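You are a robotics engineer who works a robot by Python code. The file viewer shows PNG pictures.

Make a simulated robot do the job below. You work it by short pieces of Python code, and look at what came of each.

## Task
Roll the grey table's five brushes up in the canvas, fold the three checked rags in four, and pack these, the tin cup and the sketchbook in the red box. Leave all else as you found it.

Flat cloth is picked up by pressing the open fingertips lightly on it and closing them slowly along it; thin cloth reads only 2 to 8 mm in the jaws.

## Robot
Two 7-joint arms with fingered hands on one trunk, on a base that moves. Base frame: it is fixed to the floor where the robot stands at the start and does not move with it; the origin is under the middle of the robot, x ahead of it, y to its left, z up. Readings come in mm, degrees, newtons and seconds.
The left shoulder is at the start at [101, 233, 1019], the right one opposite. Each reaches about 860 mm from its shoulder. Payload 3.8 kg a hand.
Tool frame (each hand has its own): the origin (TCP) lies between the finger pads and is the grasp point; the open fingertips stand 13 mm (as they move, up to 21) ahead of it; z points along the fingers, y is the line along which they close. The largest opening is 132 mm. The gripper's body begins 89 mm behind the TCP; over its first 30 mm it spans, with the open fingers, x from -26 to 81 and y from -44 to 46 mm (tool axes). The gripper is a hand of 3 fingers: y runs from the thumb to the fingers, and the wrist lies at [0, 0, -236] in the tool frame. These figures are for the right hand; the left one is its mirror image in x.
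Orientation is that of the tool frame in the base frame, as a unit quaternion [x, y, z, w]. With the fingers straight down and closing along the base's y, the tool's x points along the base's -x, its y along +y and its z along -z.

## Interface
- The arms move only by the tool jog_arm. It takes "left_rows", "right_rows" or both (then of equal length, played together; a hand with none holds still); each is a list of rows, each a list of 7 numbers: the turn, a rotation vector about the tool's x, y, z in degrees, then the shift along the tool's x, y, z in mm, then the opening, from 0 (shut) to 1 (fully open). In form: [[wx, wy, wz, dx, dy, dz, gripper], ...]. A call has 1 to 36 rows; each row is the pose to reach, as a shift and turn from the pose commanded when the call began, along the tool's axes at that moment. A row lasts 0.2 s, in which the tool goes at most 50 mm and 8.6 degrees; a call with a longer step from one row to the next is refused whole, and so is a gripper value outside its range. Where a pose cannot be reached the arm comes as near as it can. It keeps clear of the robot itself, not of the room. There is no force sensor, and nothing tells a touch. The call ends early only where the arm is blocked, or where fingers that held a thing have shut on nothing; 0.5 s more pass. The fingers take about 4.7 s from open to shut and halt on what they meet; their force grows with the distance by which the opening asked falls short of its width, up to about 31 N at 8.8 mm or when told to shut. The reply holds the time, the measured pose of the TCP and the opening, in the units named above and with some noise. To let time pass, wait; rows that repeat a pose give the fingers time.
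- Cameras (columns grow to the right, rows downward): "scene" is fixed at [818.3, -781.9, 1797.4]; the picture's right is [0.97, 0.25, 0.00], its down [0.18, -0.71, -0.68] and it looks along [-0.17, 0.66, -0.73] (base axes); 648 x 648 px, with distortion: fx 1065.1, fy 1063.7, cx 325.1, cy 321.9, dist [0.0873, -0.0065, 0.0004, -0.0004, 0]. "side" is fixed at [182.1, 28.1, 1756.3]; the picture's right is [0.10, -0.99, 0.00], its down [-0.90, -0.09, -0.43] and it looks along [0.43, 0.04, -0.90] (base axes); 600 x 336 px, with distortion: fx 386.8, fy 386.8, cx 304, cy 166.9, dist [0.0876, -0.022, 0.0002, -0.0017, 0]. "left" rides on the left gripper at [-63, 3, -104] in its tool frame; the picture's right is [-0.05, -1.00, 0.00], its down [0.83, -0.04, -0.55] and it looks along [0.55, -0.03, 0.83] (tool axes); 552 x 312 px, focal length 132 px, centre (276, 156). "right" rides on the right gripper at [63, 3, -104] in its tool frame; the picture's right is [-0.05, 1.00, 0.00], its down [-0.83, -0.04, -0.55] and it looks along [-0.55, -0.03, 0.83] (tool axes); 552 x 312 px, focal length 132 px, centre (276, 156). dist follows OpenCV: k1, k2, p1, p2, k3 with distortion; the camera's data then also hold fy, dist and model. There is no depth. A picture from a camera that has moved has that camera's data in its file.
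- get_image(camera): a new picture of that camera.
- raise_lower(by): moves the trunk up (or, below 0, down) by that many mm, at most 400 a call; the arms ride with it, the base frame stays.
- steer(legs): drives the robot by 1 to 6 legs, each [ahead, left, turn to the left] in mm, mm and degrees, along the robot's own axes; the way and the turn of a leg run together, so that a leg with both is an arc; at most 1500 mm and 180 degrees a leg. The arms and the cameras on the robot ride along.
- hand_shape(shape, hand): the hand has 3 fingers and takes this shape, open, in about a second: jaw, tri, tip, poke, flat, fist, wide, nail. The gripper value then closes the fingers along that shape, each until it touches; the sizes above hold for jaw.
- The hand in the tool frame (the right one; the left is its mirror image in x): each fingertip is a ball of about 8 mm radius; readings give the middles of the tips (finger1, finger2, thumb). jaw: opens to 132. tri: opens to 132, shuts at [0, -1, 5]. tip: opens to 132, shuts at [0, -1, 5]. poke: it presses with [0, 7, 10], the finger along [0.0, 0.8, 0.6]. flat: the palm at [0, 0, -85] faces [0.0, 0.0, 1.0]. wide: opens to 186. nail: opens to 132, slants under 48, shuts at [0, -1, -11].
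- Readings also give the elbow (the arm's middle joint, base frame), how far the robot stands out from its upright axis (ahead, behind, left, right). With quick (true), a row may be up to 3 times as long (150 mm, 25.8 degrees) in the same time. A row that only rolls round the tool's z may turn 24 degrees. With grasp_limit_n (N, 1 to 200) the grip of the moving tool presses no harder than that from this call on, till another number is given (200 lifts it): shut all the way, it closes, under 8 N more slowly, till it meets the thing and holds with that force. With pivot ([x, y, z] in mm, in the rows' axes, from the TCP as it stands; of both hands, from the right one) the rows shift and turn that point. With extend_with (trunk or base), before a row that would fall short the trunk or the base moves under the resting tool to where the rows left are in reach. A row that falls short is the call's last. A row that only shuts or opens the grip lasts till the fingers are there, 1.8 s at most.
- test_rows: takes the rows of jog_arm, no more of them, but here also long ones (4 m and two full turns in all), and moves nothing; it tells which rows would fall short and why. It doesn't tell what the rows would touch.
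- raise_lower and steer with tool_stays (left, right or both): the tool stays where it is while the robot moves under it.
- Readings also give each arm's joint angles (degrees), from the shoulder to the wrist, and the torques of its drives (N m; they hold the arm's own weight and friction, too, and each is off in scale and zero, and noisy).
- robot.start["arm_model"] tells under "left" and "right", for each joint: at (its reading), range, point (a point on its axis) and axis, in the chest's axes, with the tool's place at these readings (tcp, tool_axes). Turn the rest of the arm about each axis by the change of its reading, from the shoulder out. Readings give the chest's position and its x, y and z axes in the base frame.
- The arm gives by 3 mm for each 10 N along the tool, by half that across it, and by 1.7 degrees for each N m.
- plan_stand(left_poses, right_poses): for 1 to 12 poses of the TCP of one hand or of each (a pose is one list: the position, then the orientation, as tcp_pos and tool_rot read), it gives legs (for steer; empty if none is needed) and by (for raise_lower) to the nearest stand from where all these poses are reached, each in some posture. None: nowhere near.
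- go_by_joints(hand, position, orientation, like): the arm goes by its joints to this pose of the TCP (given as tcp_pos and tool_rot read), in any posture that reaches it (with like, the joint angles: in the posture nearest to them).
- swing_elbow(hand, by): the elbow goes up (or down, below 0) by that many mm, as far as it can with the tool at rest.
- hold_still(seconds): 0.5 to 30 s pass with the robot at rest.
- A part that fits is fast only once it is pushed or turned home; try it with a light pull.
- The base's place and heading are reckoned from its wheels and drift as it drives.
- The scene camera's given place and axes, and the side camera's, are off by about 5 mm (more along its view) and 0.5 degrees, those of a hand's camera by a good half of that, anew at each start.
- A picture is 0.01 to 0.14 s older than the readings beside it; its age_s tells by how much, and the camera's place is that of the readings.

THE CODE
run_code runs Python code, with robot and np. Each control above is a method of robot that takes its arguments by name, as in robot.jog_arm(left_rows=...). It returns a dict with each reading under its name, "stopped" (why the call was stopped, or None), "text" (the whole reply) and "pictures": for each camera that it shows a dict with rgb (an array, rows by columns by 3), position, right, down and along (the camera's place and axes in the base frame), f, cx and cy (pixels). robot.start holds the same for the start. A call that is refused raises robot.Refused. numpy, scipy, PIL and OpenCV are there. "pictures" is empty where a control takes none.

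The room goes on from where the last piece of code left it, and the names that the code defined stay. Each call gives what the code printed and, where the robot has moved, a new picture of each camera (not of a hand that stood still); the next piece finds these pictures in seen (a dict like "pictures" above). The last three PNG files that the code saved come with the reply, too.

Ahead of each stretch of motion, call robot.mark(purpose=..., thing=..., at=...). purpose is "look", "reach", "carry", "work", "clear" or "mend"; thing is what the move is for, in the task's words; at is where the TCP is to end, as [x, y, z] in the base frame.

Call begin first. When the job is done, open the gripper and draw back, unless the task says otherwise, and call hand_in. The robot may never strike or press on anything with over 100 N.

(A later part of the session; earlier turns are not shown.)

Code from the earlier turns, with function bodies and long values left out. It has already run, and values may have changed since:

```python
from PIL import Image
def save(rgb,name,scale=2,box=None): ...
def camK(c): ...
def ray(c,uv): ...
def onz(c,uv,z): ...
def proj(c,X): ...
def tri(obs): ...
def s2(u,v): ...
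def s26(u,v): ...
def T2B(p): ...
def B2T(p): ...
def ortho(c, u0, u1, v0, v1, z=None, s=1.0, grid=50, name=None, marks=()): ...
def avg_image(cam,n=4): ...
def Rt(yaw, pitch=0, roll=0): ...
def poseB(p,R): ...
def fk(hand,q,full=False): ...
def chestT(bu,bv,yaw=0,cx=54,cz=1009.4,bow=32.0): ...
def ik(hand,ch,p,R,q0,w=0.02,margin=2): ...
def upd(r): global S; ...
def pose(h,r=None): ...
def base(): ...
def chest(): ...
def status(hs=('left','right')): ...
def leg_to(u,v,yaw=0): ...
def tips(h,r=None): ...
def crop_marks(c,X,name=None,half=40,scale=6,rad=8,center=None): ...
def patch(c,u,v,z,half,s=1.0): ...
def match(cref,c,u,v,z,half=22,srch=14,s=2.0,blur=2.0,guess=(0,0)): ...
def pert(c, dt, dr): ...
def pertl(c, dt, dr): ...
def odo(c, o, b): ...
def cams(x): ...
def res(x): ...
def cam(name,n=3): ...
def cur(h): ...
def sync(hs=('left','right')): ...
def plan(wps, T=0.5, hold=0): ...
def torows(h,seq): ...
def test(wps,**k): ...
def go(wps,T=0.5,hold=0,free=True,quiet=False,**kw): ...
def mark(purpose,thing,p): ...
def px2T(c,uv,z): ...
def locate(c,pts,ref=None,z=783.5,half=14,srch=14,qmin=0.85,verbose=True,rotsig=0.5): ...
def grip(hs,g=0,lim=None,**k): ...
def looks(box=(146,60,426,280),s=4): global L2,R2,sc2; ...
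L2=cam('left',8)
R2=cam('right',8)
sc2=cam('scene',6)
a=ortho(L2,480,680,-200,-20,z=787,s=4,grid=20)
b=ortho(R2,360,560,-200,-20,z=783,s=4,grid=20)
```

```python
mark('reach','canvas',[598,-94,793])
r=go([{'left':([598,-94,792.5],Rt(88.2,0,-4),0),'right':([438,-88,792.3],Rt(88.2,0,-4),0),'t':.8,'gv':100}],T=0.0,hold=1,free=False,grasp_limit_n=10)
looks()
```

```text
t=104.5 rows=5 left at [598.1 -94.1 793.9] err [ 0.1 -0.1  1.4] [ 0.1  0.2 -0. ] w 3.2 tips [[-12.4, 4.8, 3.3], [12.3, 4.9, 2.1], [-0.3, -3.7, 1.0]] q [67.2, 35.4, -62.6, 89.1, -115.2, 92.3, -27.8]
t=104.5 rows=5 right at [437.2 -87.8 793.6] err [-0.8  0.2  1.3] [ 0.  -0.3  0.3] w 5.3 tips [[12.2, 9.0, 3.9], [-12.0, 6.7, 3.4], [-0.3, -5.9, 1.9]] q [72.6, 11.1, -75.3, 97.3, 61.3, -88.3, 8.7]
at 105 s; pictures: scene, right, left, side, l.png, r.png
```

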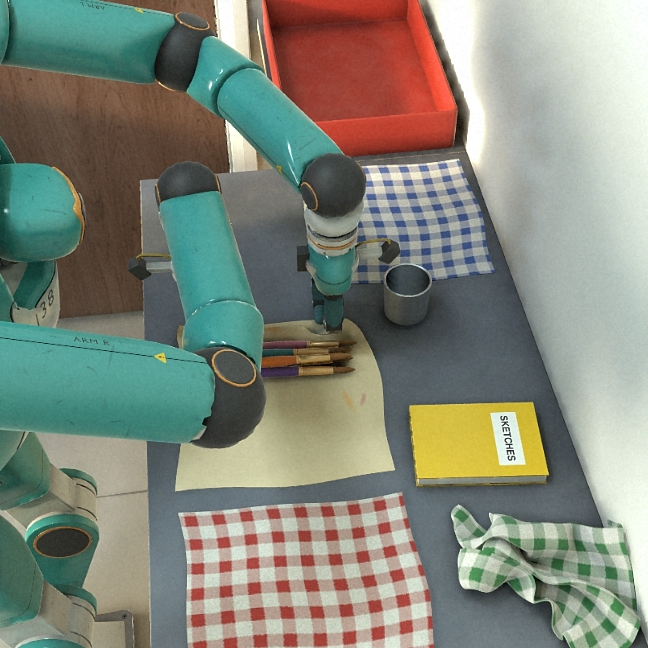

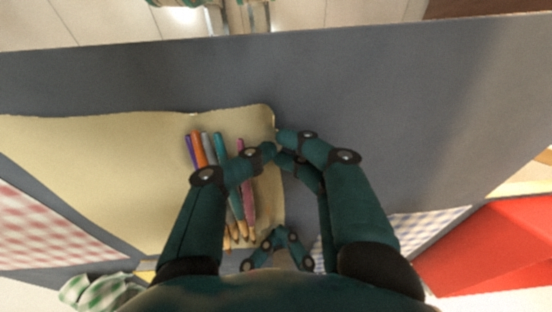

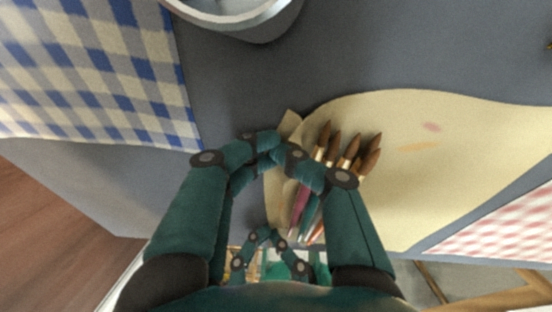

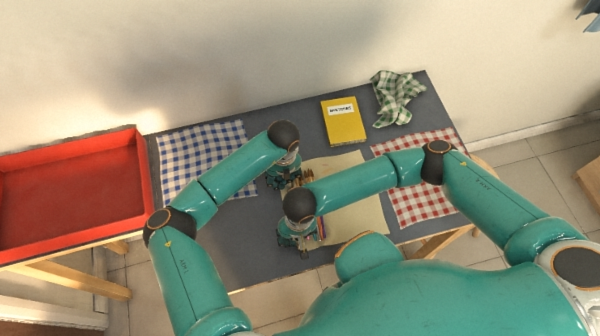

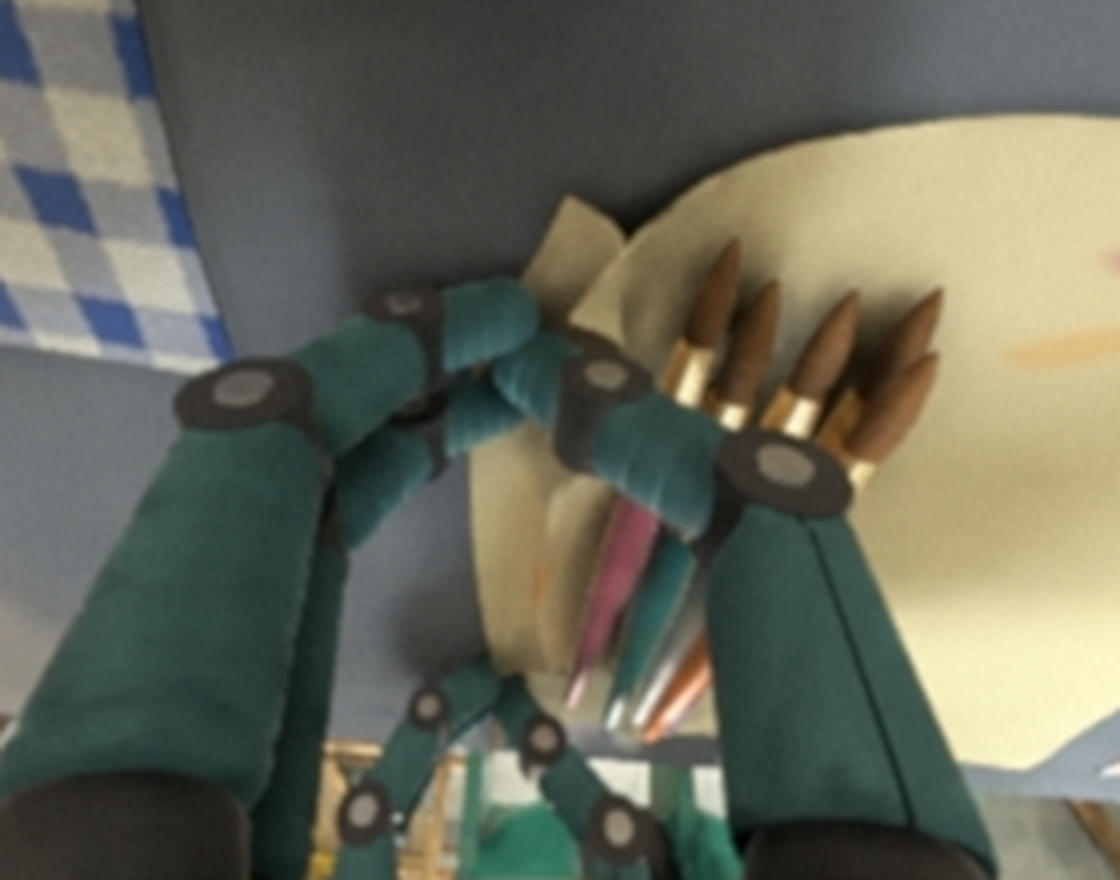

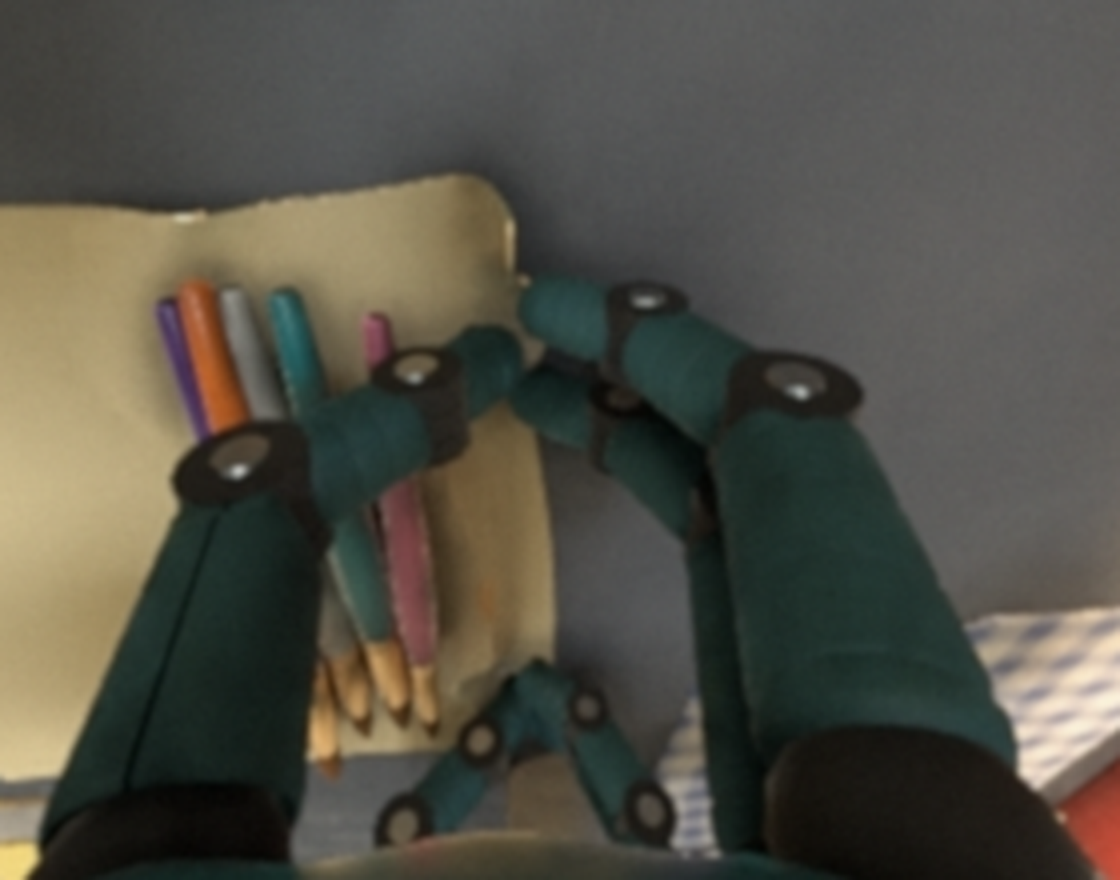

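```python
mark('work','canvas',[598,-98,825])
r=go([{'left':([598,-98,825],None,None),'right':([438,-92,825],None,None),'v':50}],T=0.3,free=False)
looks()
```

```text
t=106.1 rows=5 left at [597.7 -97.9 825.1] err [-0.3  0.1  0.1] [0.  0.2 0.1] w 0.0 tips [[-11.7, 5.0, 4.0], [11.8, 4.6, 4.7], [-0.6, -4.8, 1.7]] q [69.6, 36.4, -61.1, 91.5, -112.6, 95.4, -26.3]
t=106.1 rows=5 right at [437.9 -91.9 825.7] err [-0.1  0.1  0.7] [ 0.  -0.3  0.3] w 0.0 tips [[11.4, 5.8, 3.8], [-12.3, 5.3, 4.2], [-0.7, -4.4, 1.6]] q [75.5, 12.6, -73.2, 100.7, 64.7, -90.8, 10.5]
at 106 s; pictures: scene, right, left, side, l.png, r.png
```

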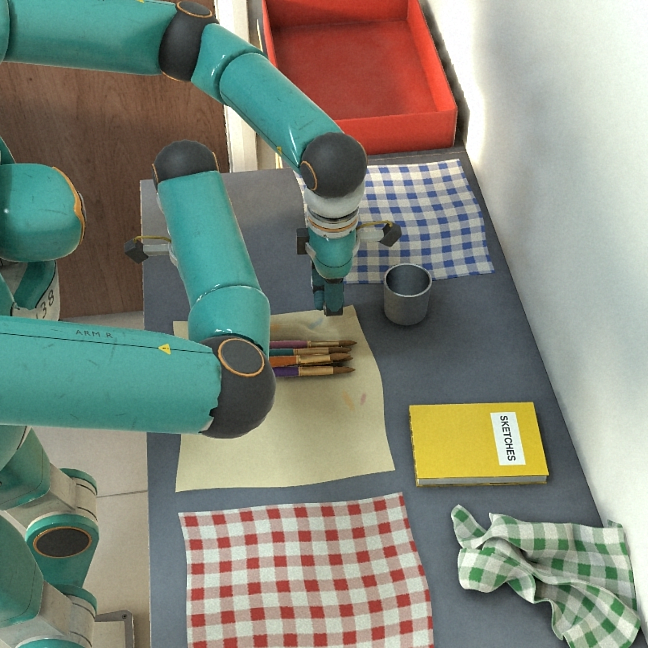

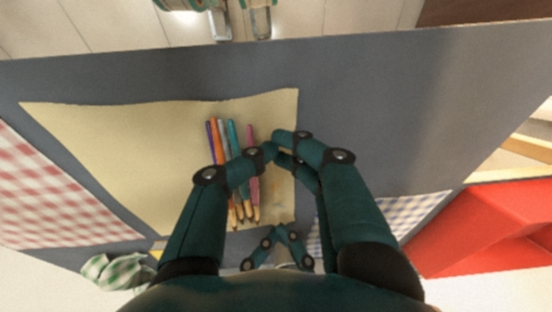

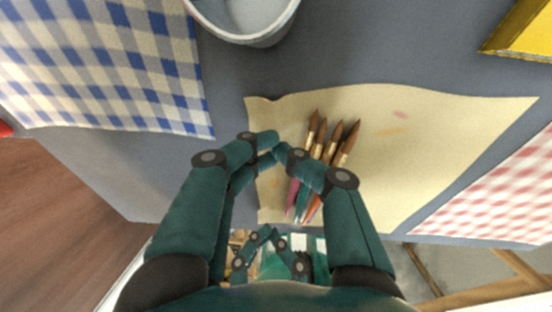

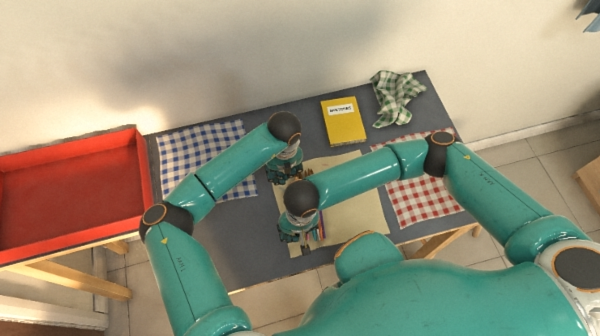

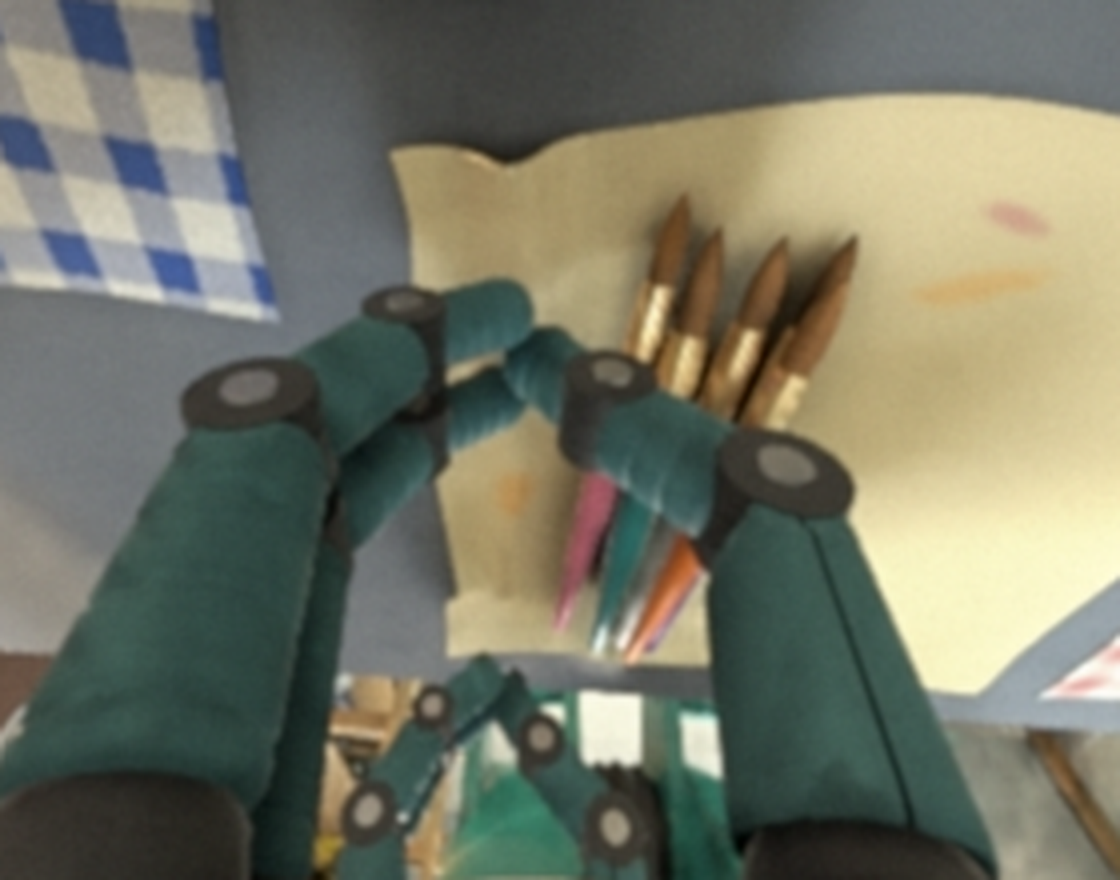

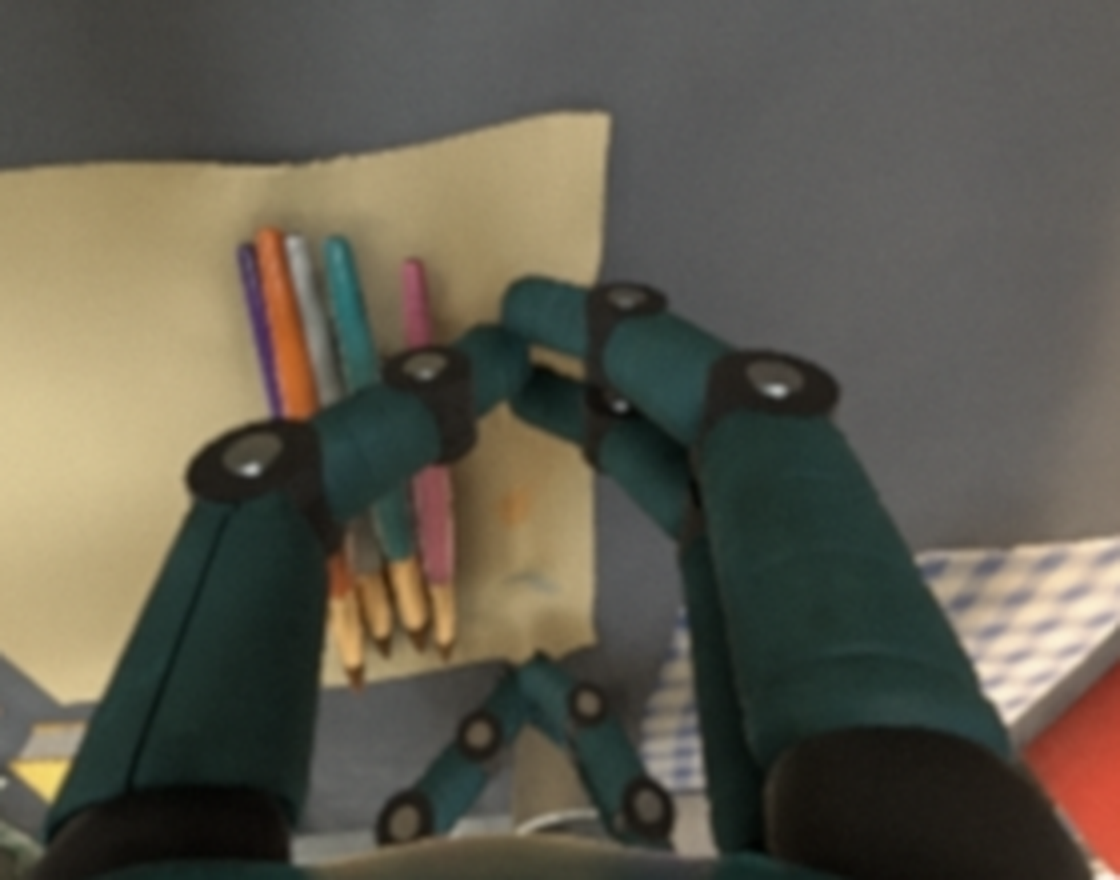

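```python
mark('mend','brushes',[507,-187,798])
w=[{'left':([610,-88,820],Rt(88.2),14),'right':([450,-105,838],Rt(86),25)},{'right':([507,-146,836],None,66)},{'left':([610,-86,805],None,14),'right':([507,-146,812],None,74),'v':80},{'left':([610,-86,793.5],None,14),'right':([507,-146,798],None,74),'v':40}]
w2=[{'right':([507,-152,798],None,62),'t':.5},{'right':([507,-188,798],None,62),'v':35}]
rr=test(w+w2)
if 'every row' in rr['text']:
    r=go(w,T=0.3,free=False);r=go(w2,T=0.3,free=False)
    looks()
```

```text
25 rows: every row is in reach
left fingertips at the last pose, as now bent (base frame): [[610.0, 162.0, 793.0], [587.0, 154.0, 793.0], [602.0, 149.0, 794.0]]
right fingertips at the last pose, as now bent (base frame): [[527.0, 20.0, 794.0], [550.0, 27.0, 794.0], [542.0, 13.0, 796.0]]
t=110.0 rows=17 left at [609.9 -86.3 796.3] err [-0.1 -0.3  2.8] [ 0.2 -0.2 -0.1] w 13.5 tips [[-12.0, 15.0, 5.1], [11.5, 14.8, 5.2], [0.2, -16.3, 4.1]] q [66.2, 37.8, -60.7, 88.6, -113.5, 88.8, -31.4]
t=110.0 rows=17 right at [ 506.1 -145.6  798. ] err [-0.9  0.4  0. ] [ 0.  -0.4  0.1] w 73.7 tips [[12.5, 45.0, 6.0], [-12.2, 43.3, 6.3], [0.1, -46.2, 4.1]] q [74.2, 18.6, -73.0, 92.8, 65.4, -89.0, 0.2]
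t=112.3 rows=9 right at [ 506.1 -188.   797.9] err [-0.9 -0.  -0.1] [ 0.  -0.4  0.1] w 62.5 tips [[11.6, 39.1, 5.5], [-11.7, 38.8, 5.3], [0.1, -40.5, 4.1]] q [72.0, 25.6, -72.5, 99.5, 65.4, -89.0, -0.6]
at 112 s; pictures: scene, right, left, side, l.png, r.png
```

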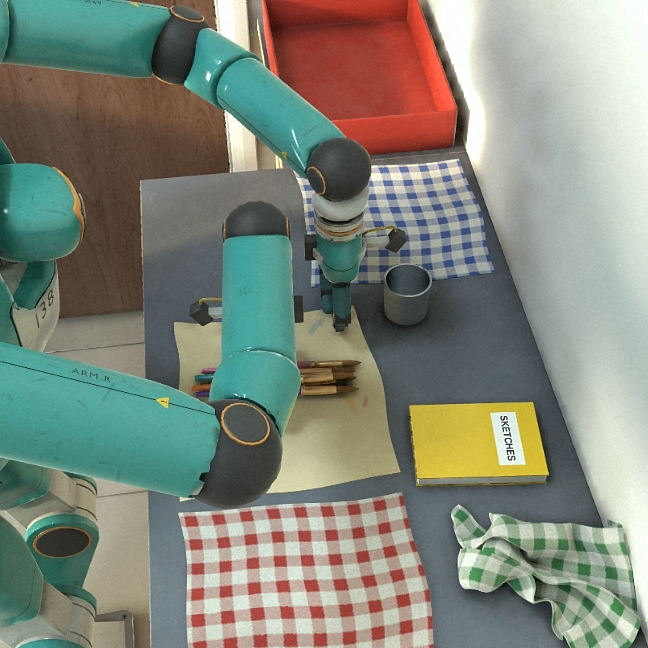

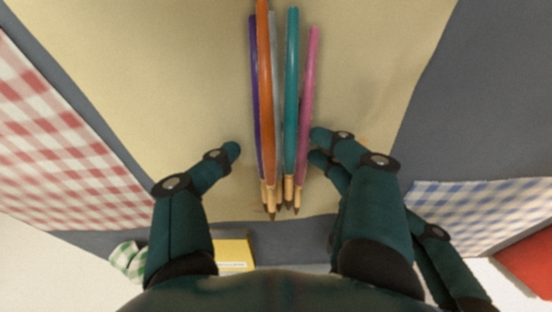

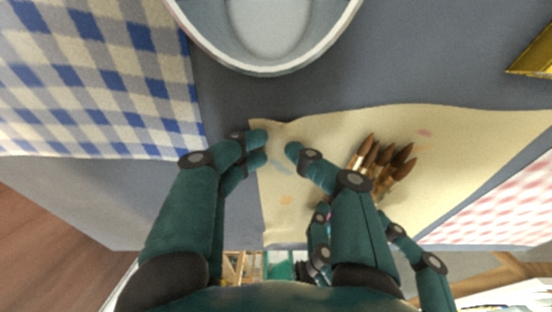

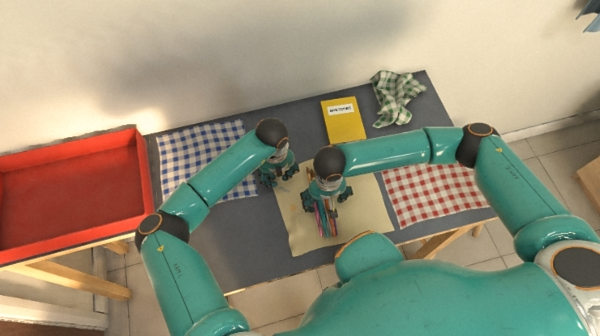

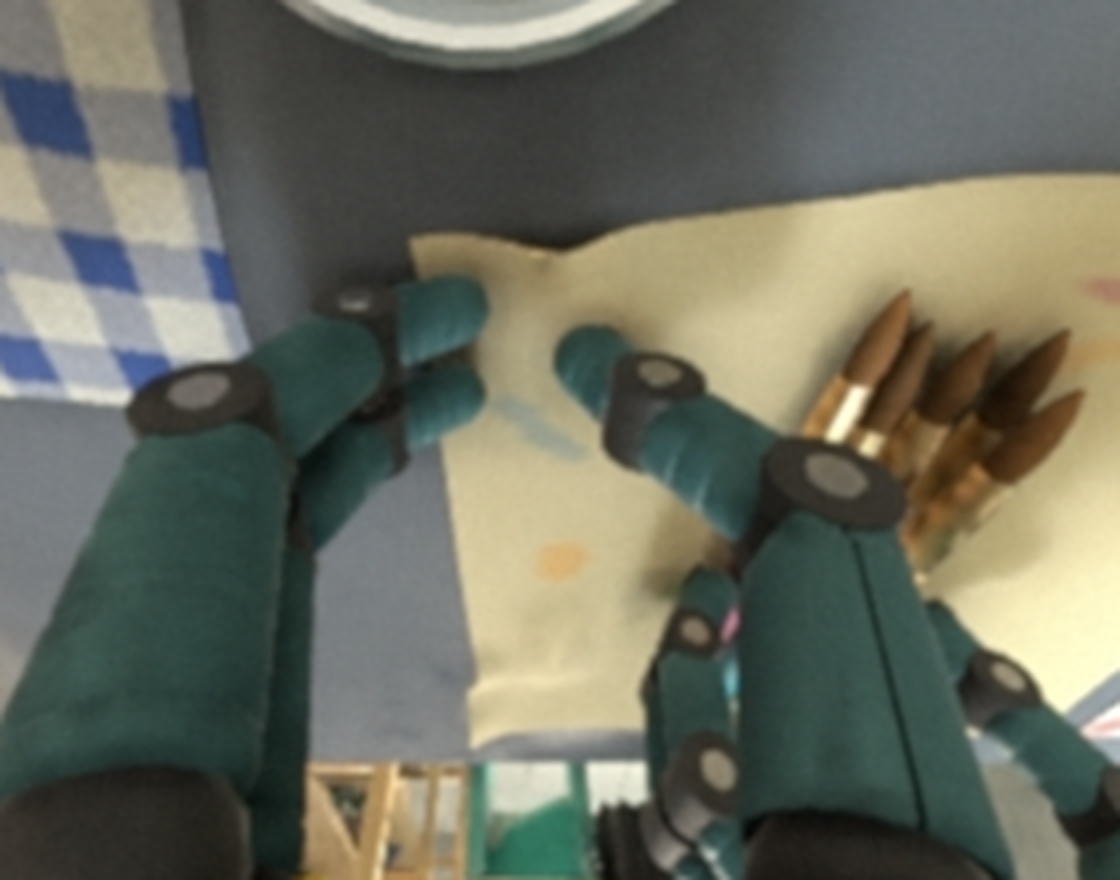

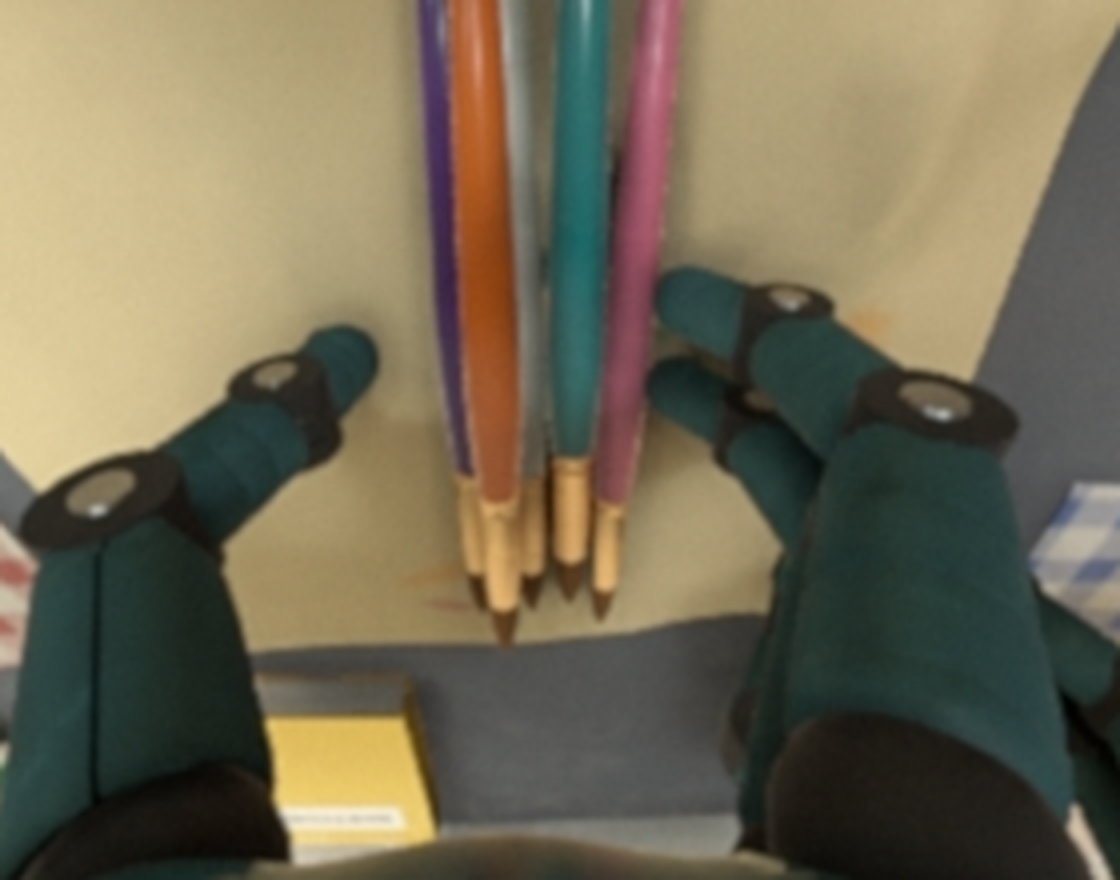

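```python
sd2=cam('side')
a=ortho(L2,360,680,-240,-20,z=786,s=3,grid=20);b=ortho(R2,360,680,-240,-20,z=783,s=3,grid=20);Image.fromarray(np.hstack([a,b])).save('o1.png')
a=ortho(sc2,360,680,-380,-20,z=783.5,s=2.2,grid=20);b=ortho(sd2,360,680,-380,-20,z=783.5,s=2.2,grid=20);Image.fromarray(np.hstack([a,b])).save('o2.png')
```

```text
at 112 s; pictures: o1.png, o2.png
```

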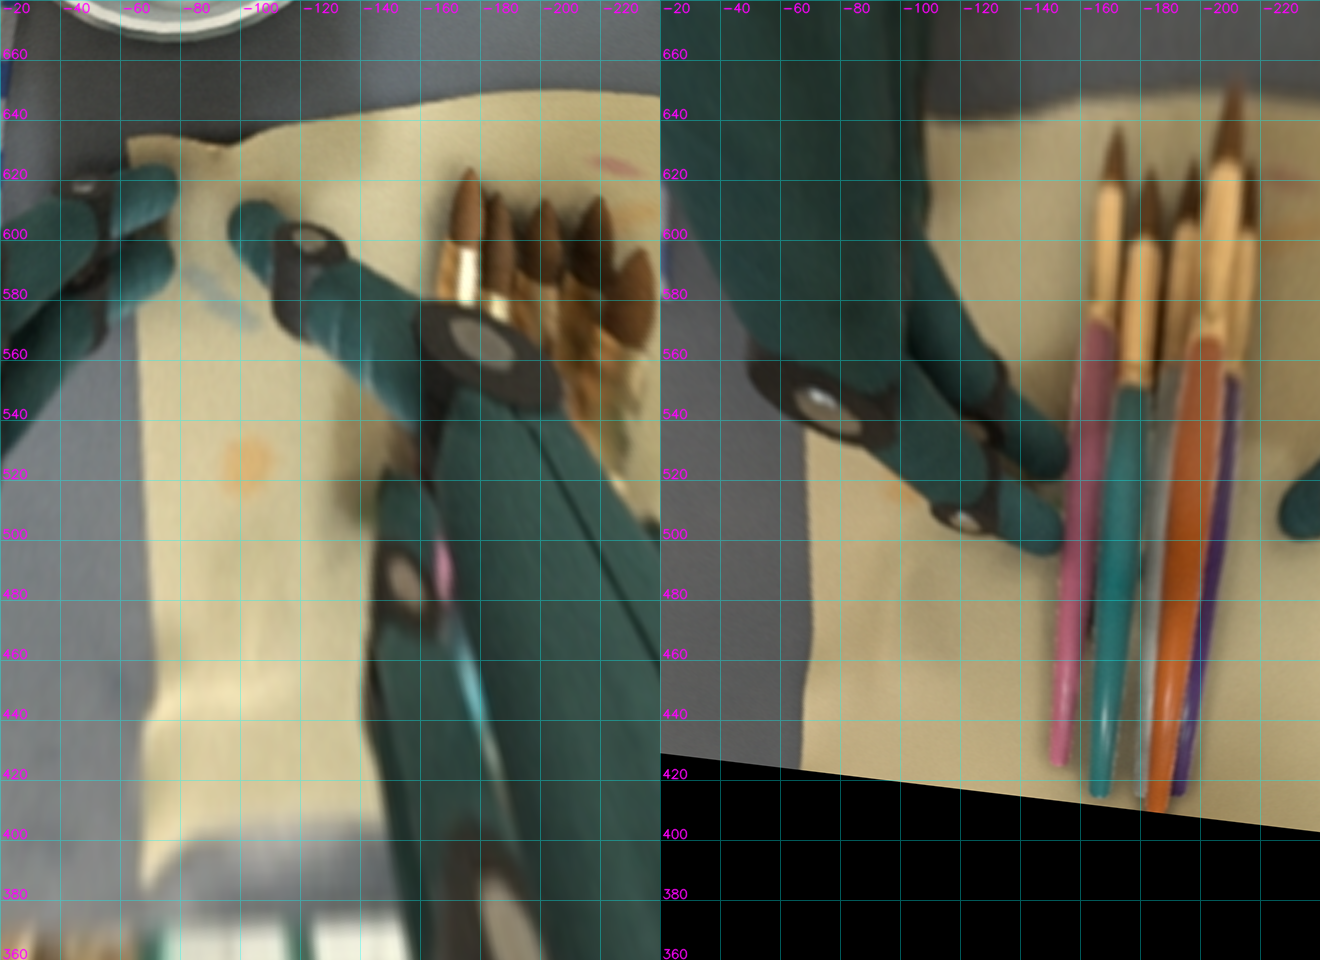

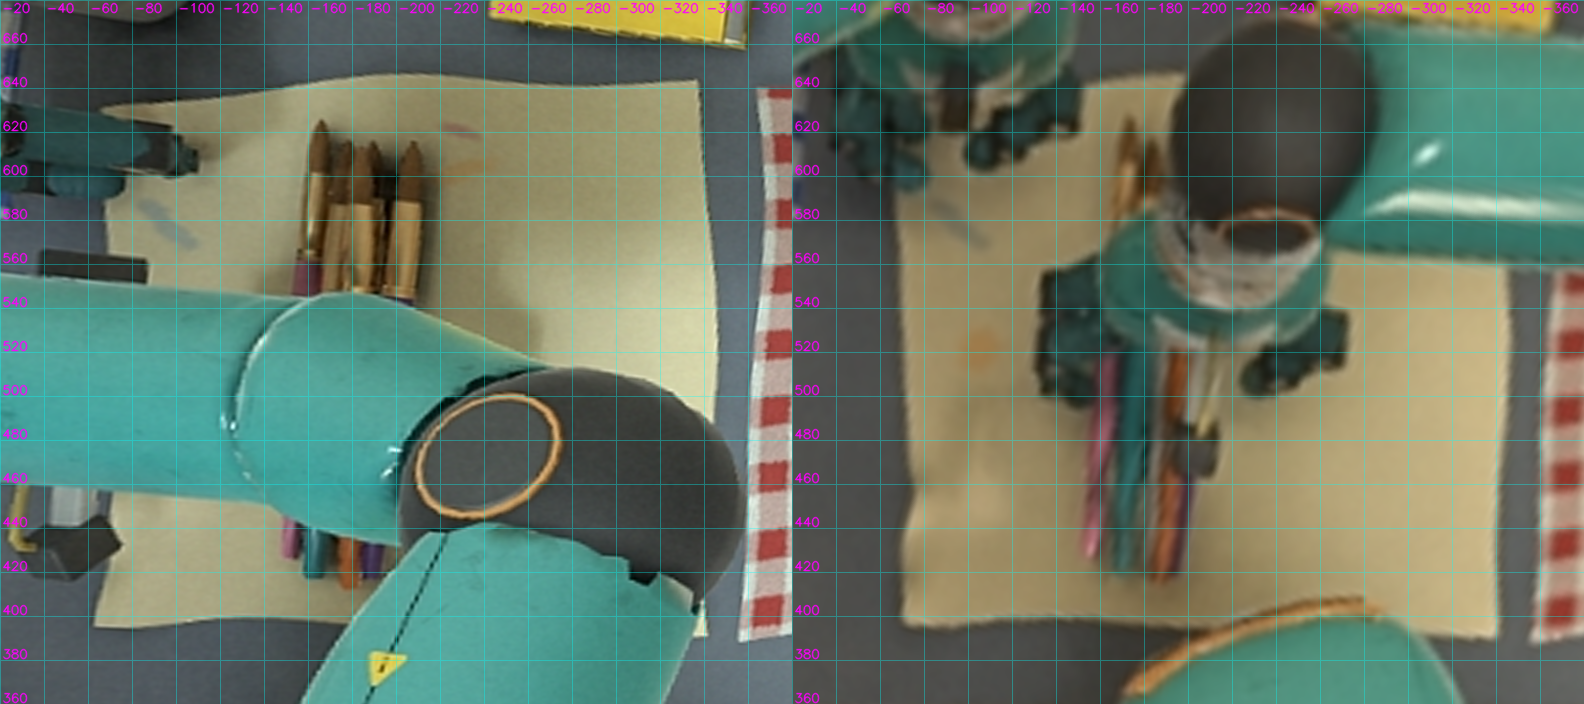

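```python
mark('reach','canvas',[595,-106,792])
w=[{'left':([610,-86,803],None,None),'right':([507,-184,804],None,66),'t':.3},{'left':([603,-95,812],None,32),'right':([505,-184,835],None,64),'t':.6},
   {'left':([595,-106,812],Rt(89,0,-1.2),54),'right':([440,-103.5,832],Rt(89,0,-1.2),47)},{'left':([595,-106,803],None,None),'right':([440,-103.5,803],None,None),'v':90},
   {'left':([595,-106,792.3],None,None),'right':([440,-103.5,791.5],None,None),'v':30}]
r=go(w,T=0.3,free=False)
r=go([{'left':([595,-125,791.8],Rt(89,0,-3),16),'right':([440,-119,791],Rt(89,0,-3),16),'t':1.8}],T=0.0,free=False)
looks()
```

```text
t=115.5 rows=14 left at [ 595.5 -106.2  795.8] err [ 0.5 -0.2  3.5] [-0.  -0.   0.2] w 53.2 tips [[-12.5, 34.5, 4.6], [11.9, 34.2, 5.2], [-0.4, -34.4, 3.9]] q [65.9, 35.0, -60.9, 89.9, -115.2, 91.0, -27.0]
t=115.5 rows=14 right at [ 440.1 -103.2  795.1] err [0.1 0.3 3.6] [ 0.1 -0.3  0.1] w 48.1 tips [[12.1, 32.1, 4.9], [-11.7, 31.8, 4.9], [0.0, -32.9, 3.8]] q [73.0, 12.0, -75.8, 97.5, 62.5, -90.2, 7.8]
t=117.7 rows=9 left at [ 594.7 -124.7  793.8] err [-0.3  0.3  2. ] [0.1 0.1 0.1] w 14.2 tips [[-12.1, 9.6, 2.9], [12.2, 11.4, 2.7], [0.4, -8.7, 1.2]] q [67.7, 31.4, -62.5, 87.3, -116.1, 92.3, -25.3]
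t=117.7 rows=9 right at [ 439.8 -118.4  793.2] err [-0.2  0.6  2.2] [ 0.3 -0.3  0.2] w 12.3 tips [[12.8, 10.4, 3.2], [-12.5, 10.3, 3.7], [-0.3, -8.3, 0.7]] q [71.4, 15.8, -75.6, 101.8, 61.6, -88.7, 7.7]
at 118 s; pictures: scene, right, left, side, l.png, r.png
```

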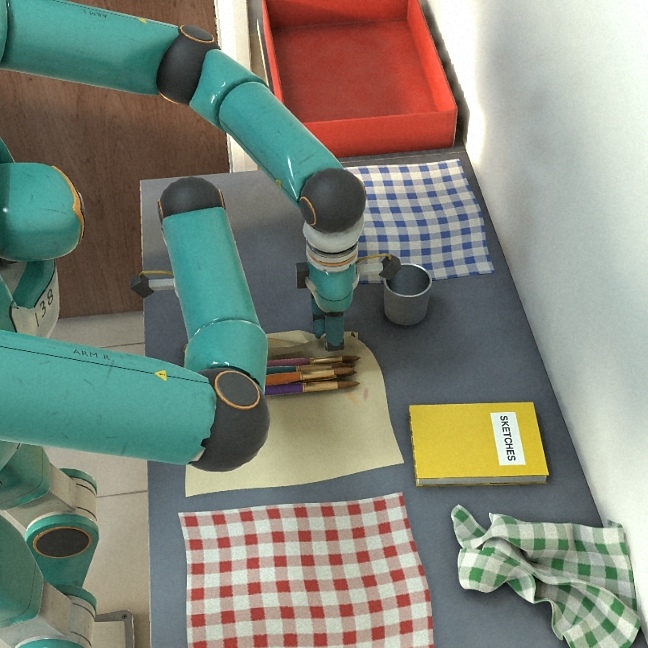

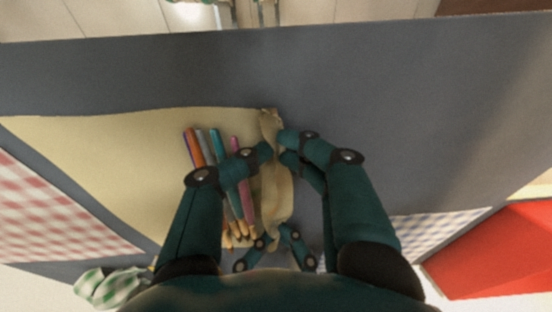

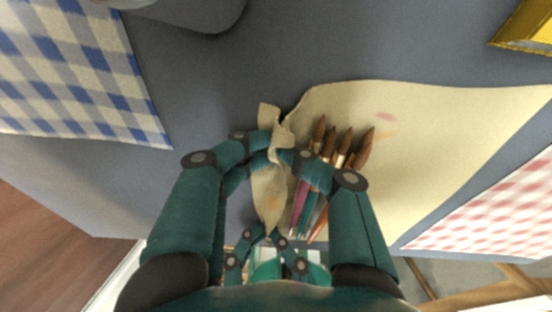

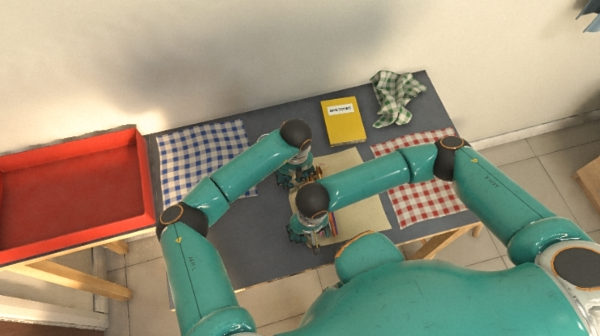

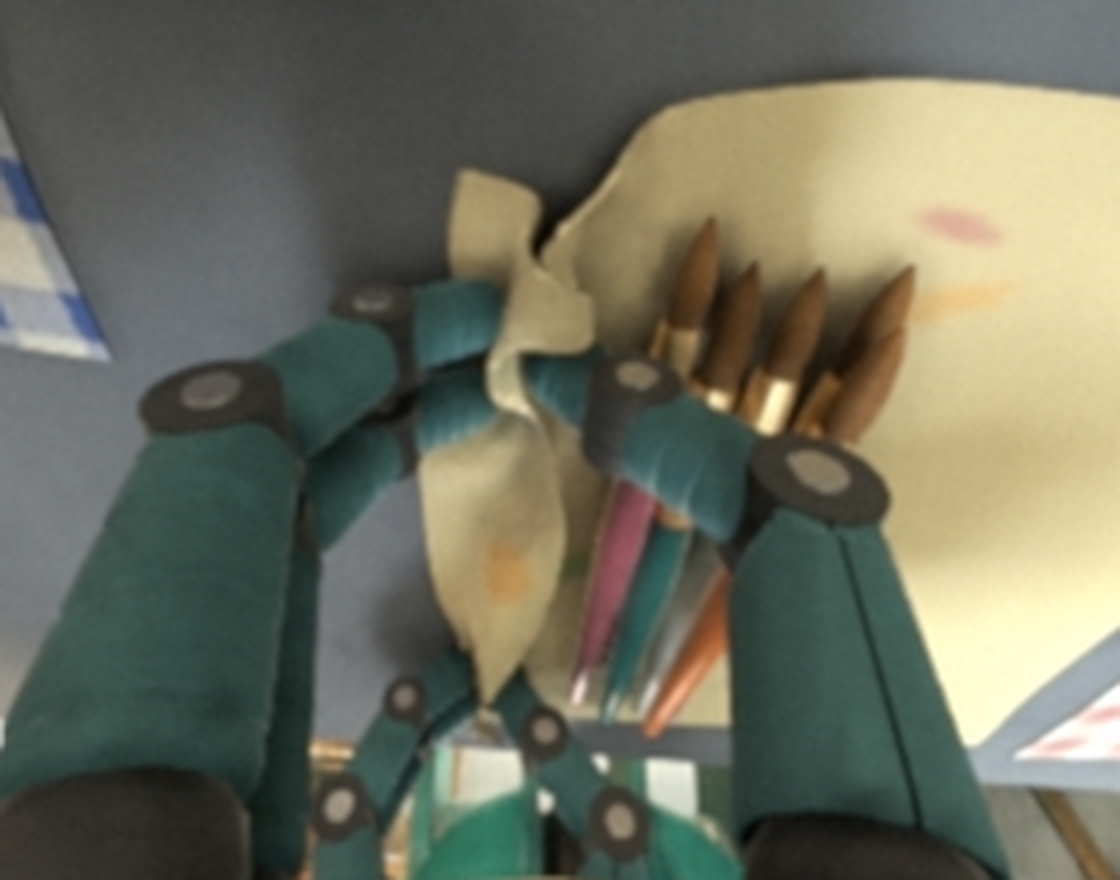

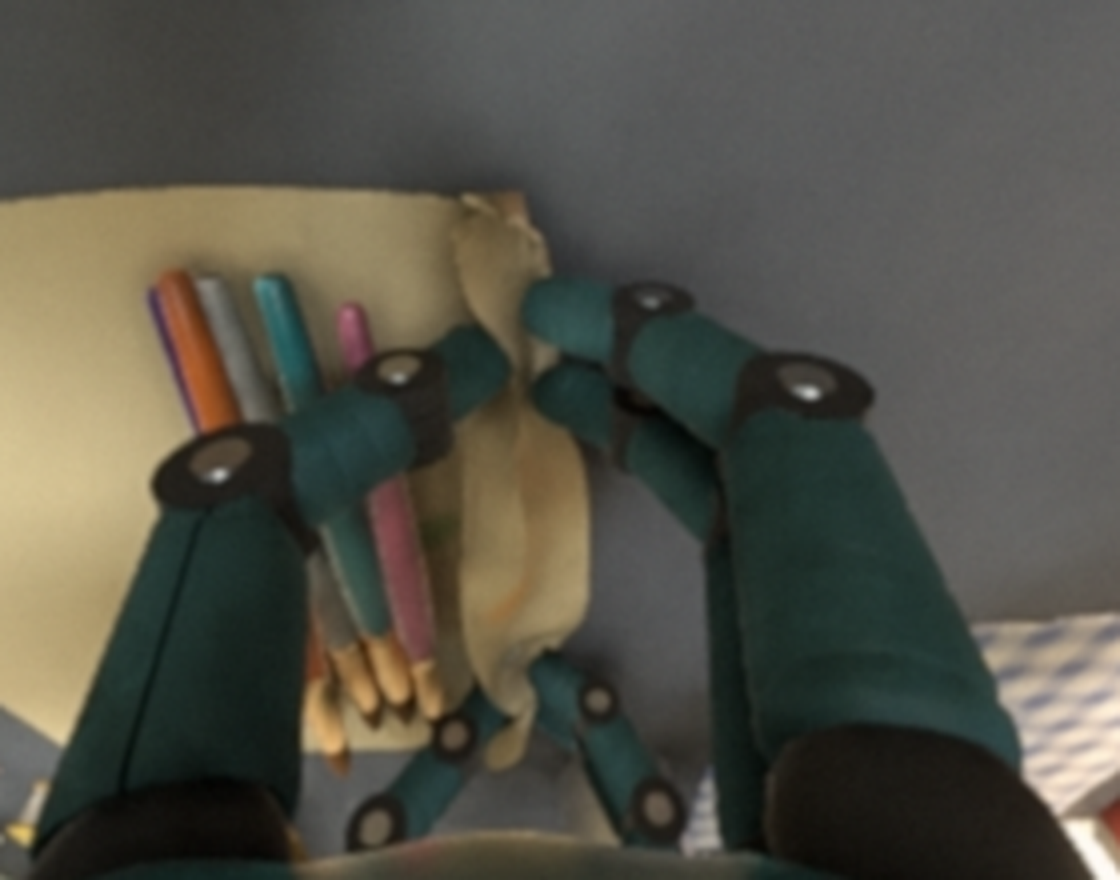

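```python
r=grip(['left','right'],0,10)
mark('work','canvas',[595,-180,822])
w=[{'left':([595,-135,812],Rt(89,0,-8),None),'right':([440,-128,812],Rt(89,0,-8),None),'v':50},
   {'left':([595,-155,826],Rt(89,0,-20),None),'right':([440,-146,826],Rt(89,0,-20),None),'v':40},
   {'left':([595,-180,823],Rt(89,0,-35),None),'right':([440,-169,823],Rt(89,0,-35),None),'v':40}]
rr=test(w)
if 'every row' in rr['text']:
    r=go(w,T=0.4,free=False);looks((126,40,426,280))
```

```text
t=118.8 rows=1 left at [ 594.6 -126.1  794.1] err [-0.4 -1.1  2.3] [-0.1 -0.   0.1] w 9.3 tips [[-11.8, 8.6, 2.8], [12.5, 10.7, 4.2], [-0.7, -7.9, 1.5]] q [67.8, 31.4, -62.5, 87.3, -116.0, 92.3, -25.2]
t=118.8 rows=1 right at [ 439.9 -118.8  793.4] err [-0.1  0.2  2.4] [ 0.2 -0.3  0.2] w 8.7 tips [[12.4, 7.4, 2.5], [-12.2, 9.3, 4.7], [-0.3, -8.3, 0.7]] q [71.4, 15.8, -75.6, 101.8, 61.7, -88.8, 7.7]
11 rows: every row is in reach
left fingertips at the last pose, as now bent (base frame): [[629.0, 73.0, 829.0], [606.0, 66.0, 829.0], [623.0, 56.0, 820.0]]
right fingertips at the last pose, as now bent (base frame): [[457.0, 13.0, 825.0], [479.0, 23.0, 825.0], [473.0, 4.0, 818.0]]
t=121.5 rows=11 left at [ 595.2 -179.9  823.7] err [0.2 0.1 0.7] [ 0.1 -0.2 -0.2] w 7.0 tips [[-11.8, 9.5, 4.2], [11.6, 9.9, 3.5], [-0.7, -7.9, 1.5]] q [90.6, 4.0, -88.5, 53.3, -104.9, 104.9, -21.7]
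t=121.5 rows=11 right at [ 439.9 -169.   823.6] err [-0.1 -0.   0.6] [ 0.  -0.   0.1] w 6.3 tips [[11.2, 7.8, 4.2], [-11.8, 8.3, 3.8], [-0.3, -7.1, 2.4]] q [53.6, 42.8, -65.2, 122.8, 61.1, -59.5, -6.3]
at 122 s; pictures: scene, right, left, side, l.png, r.png
```

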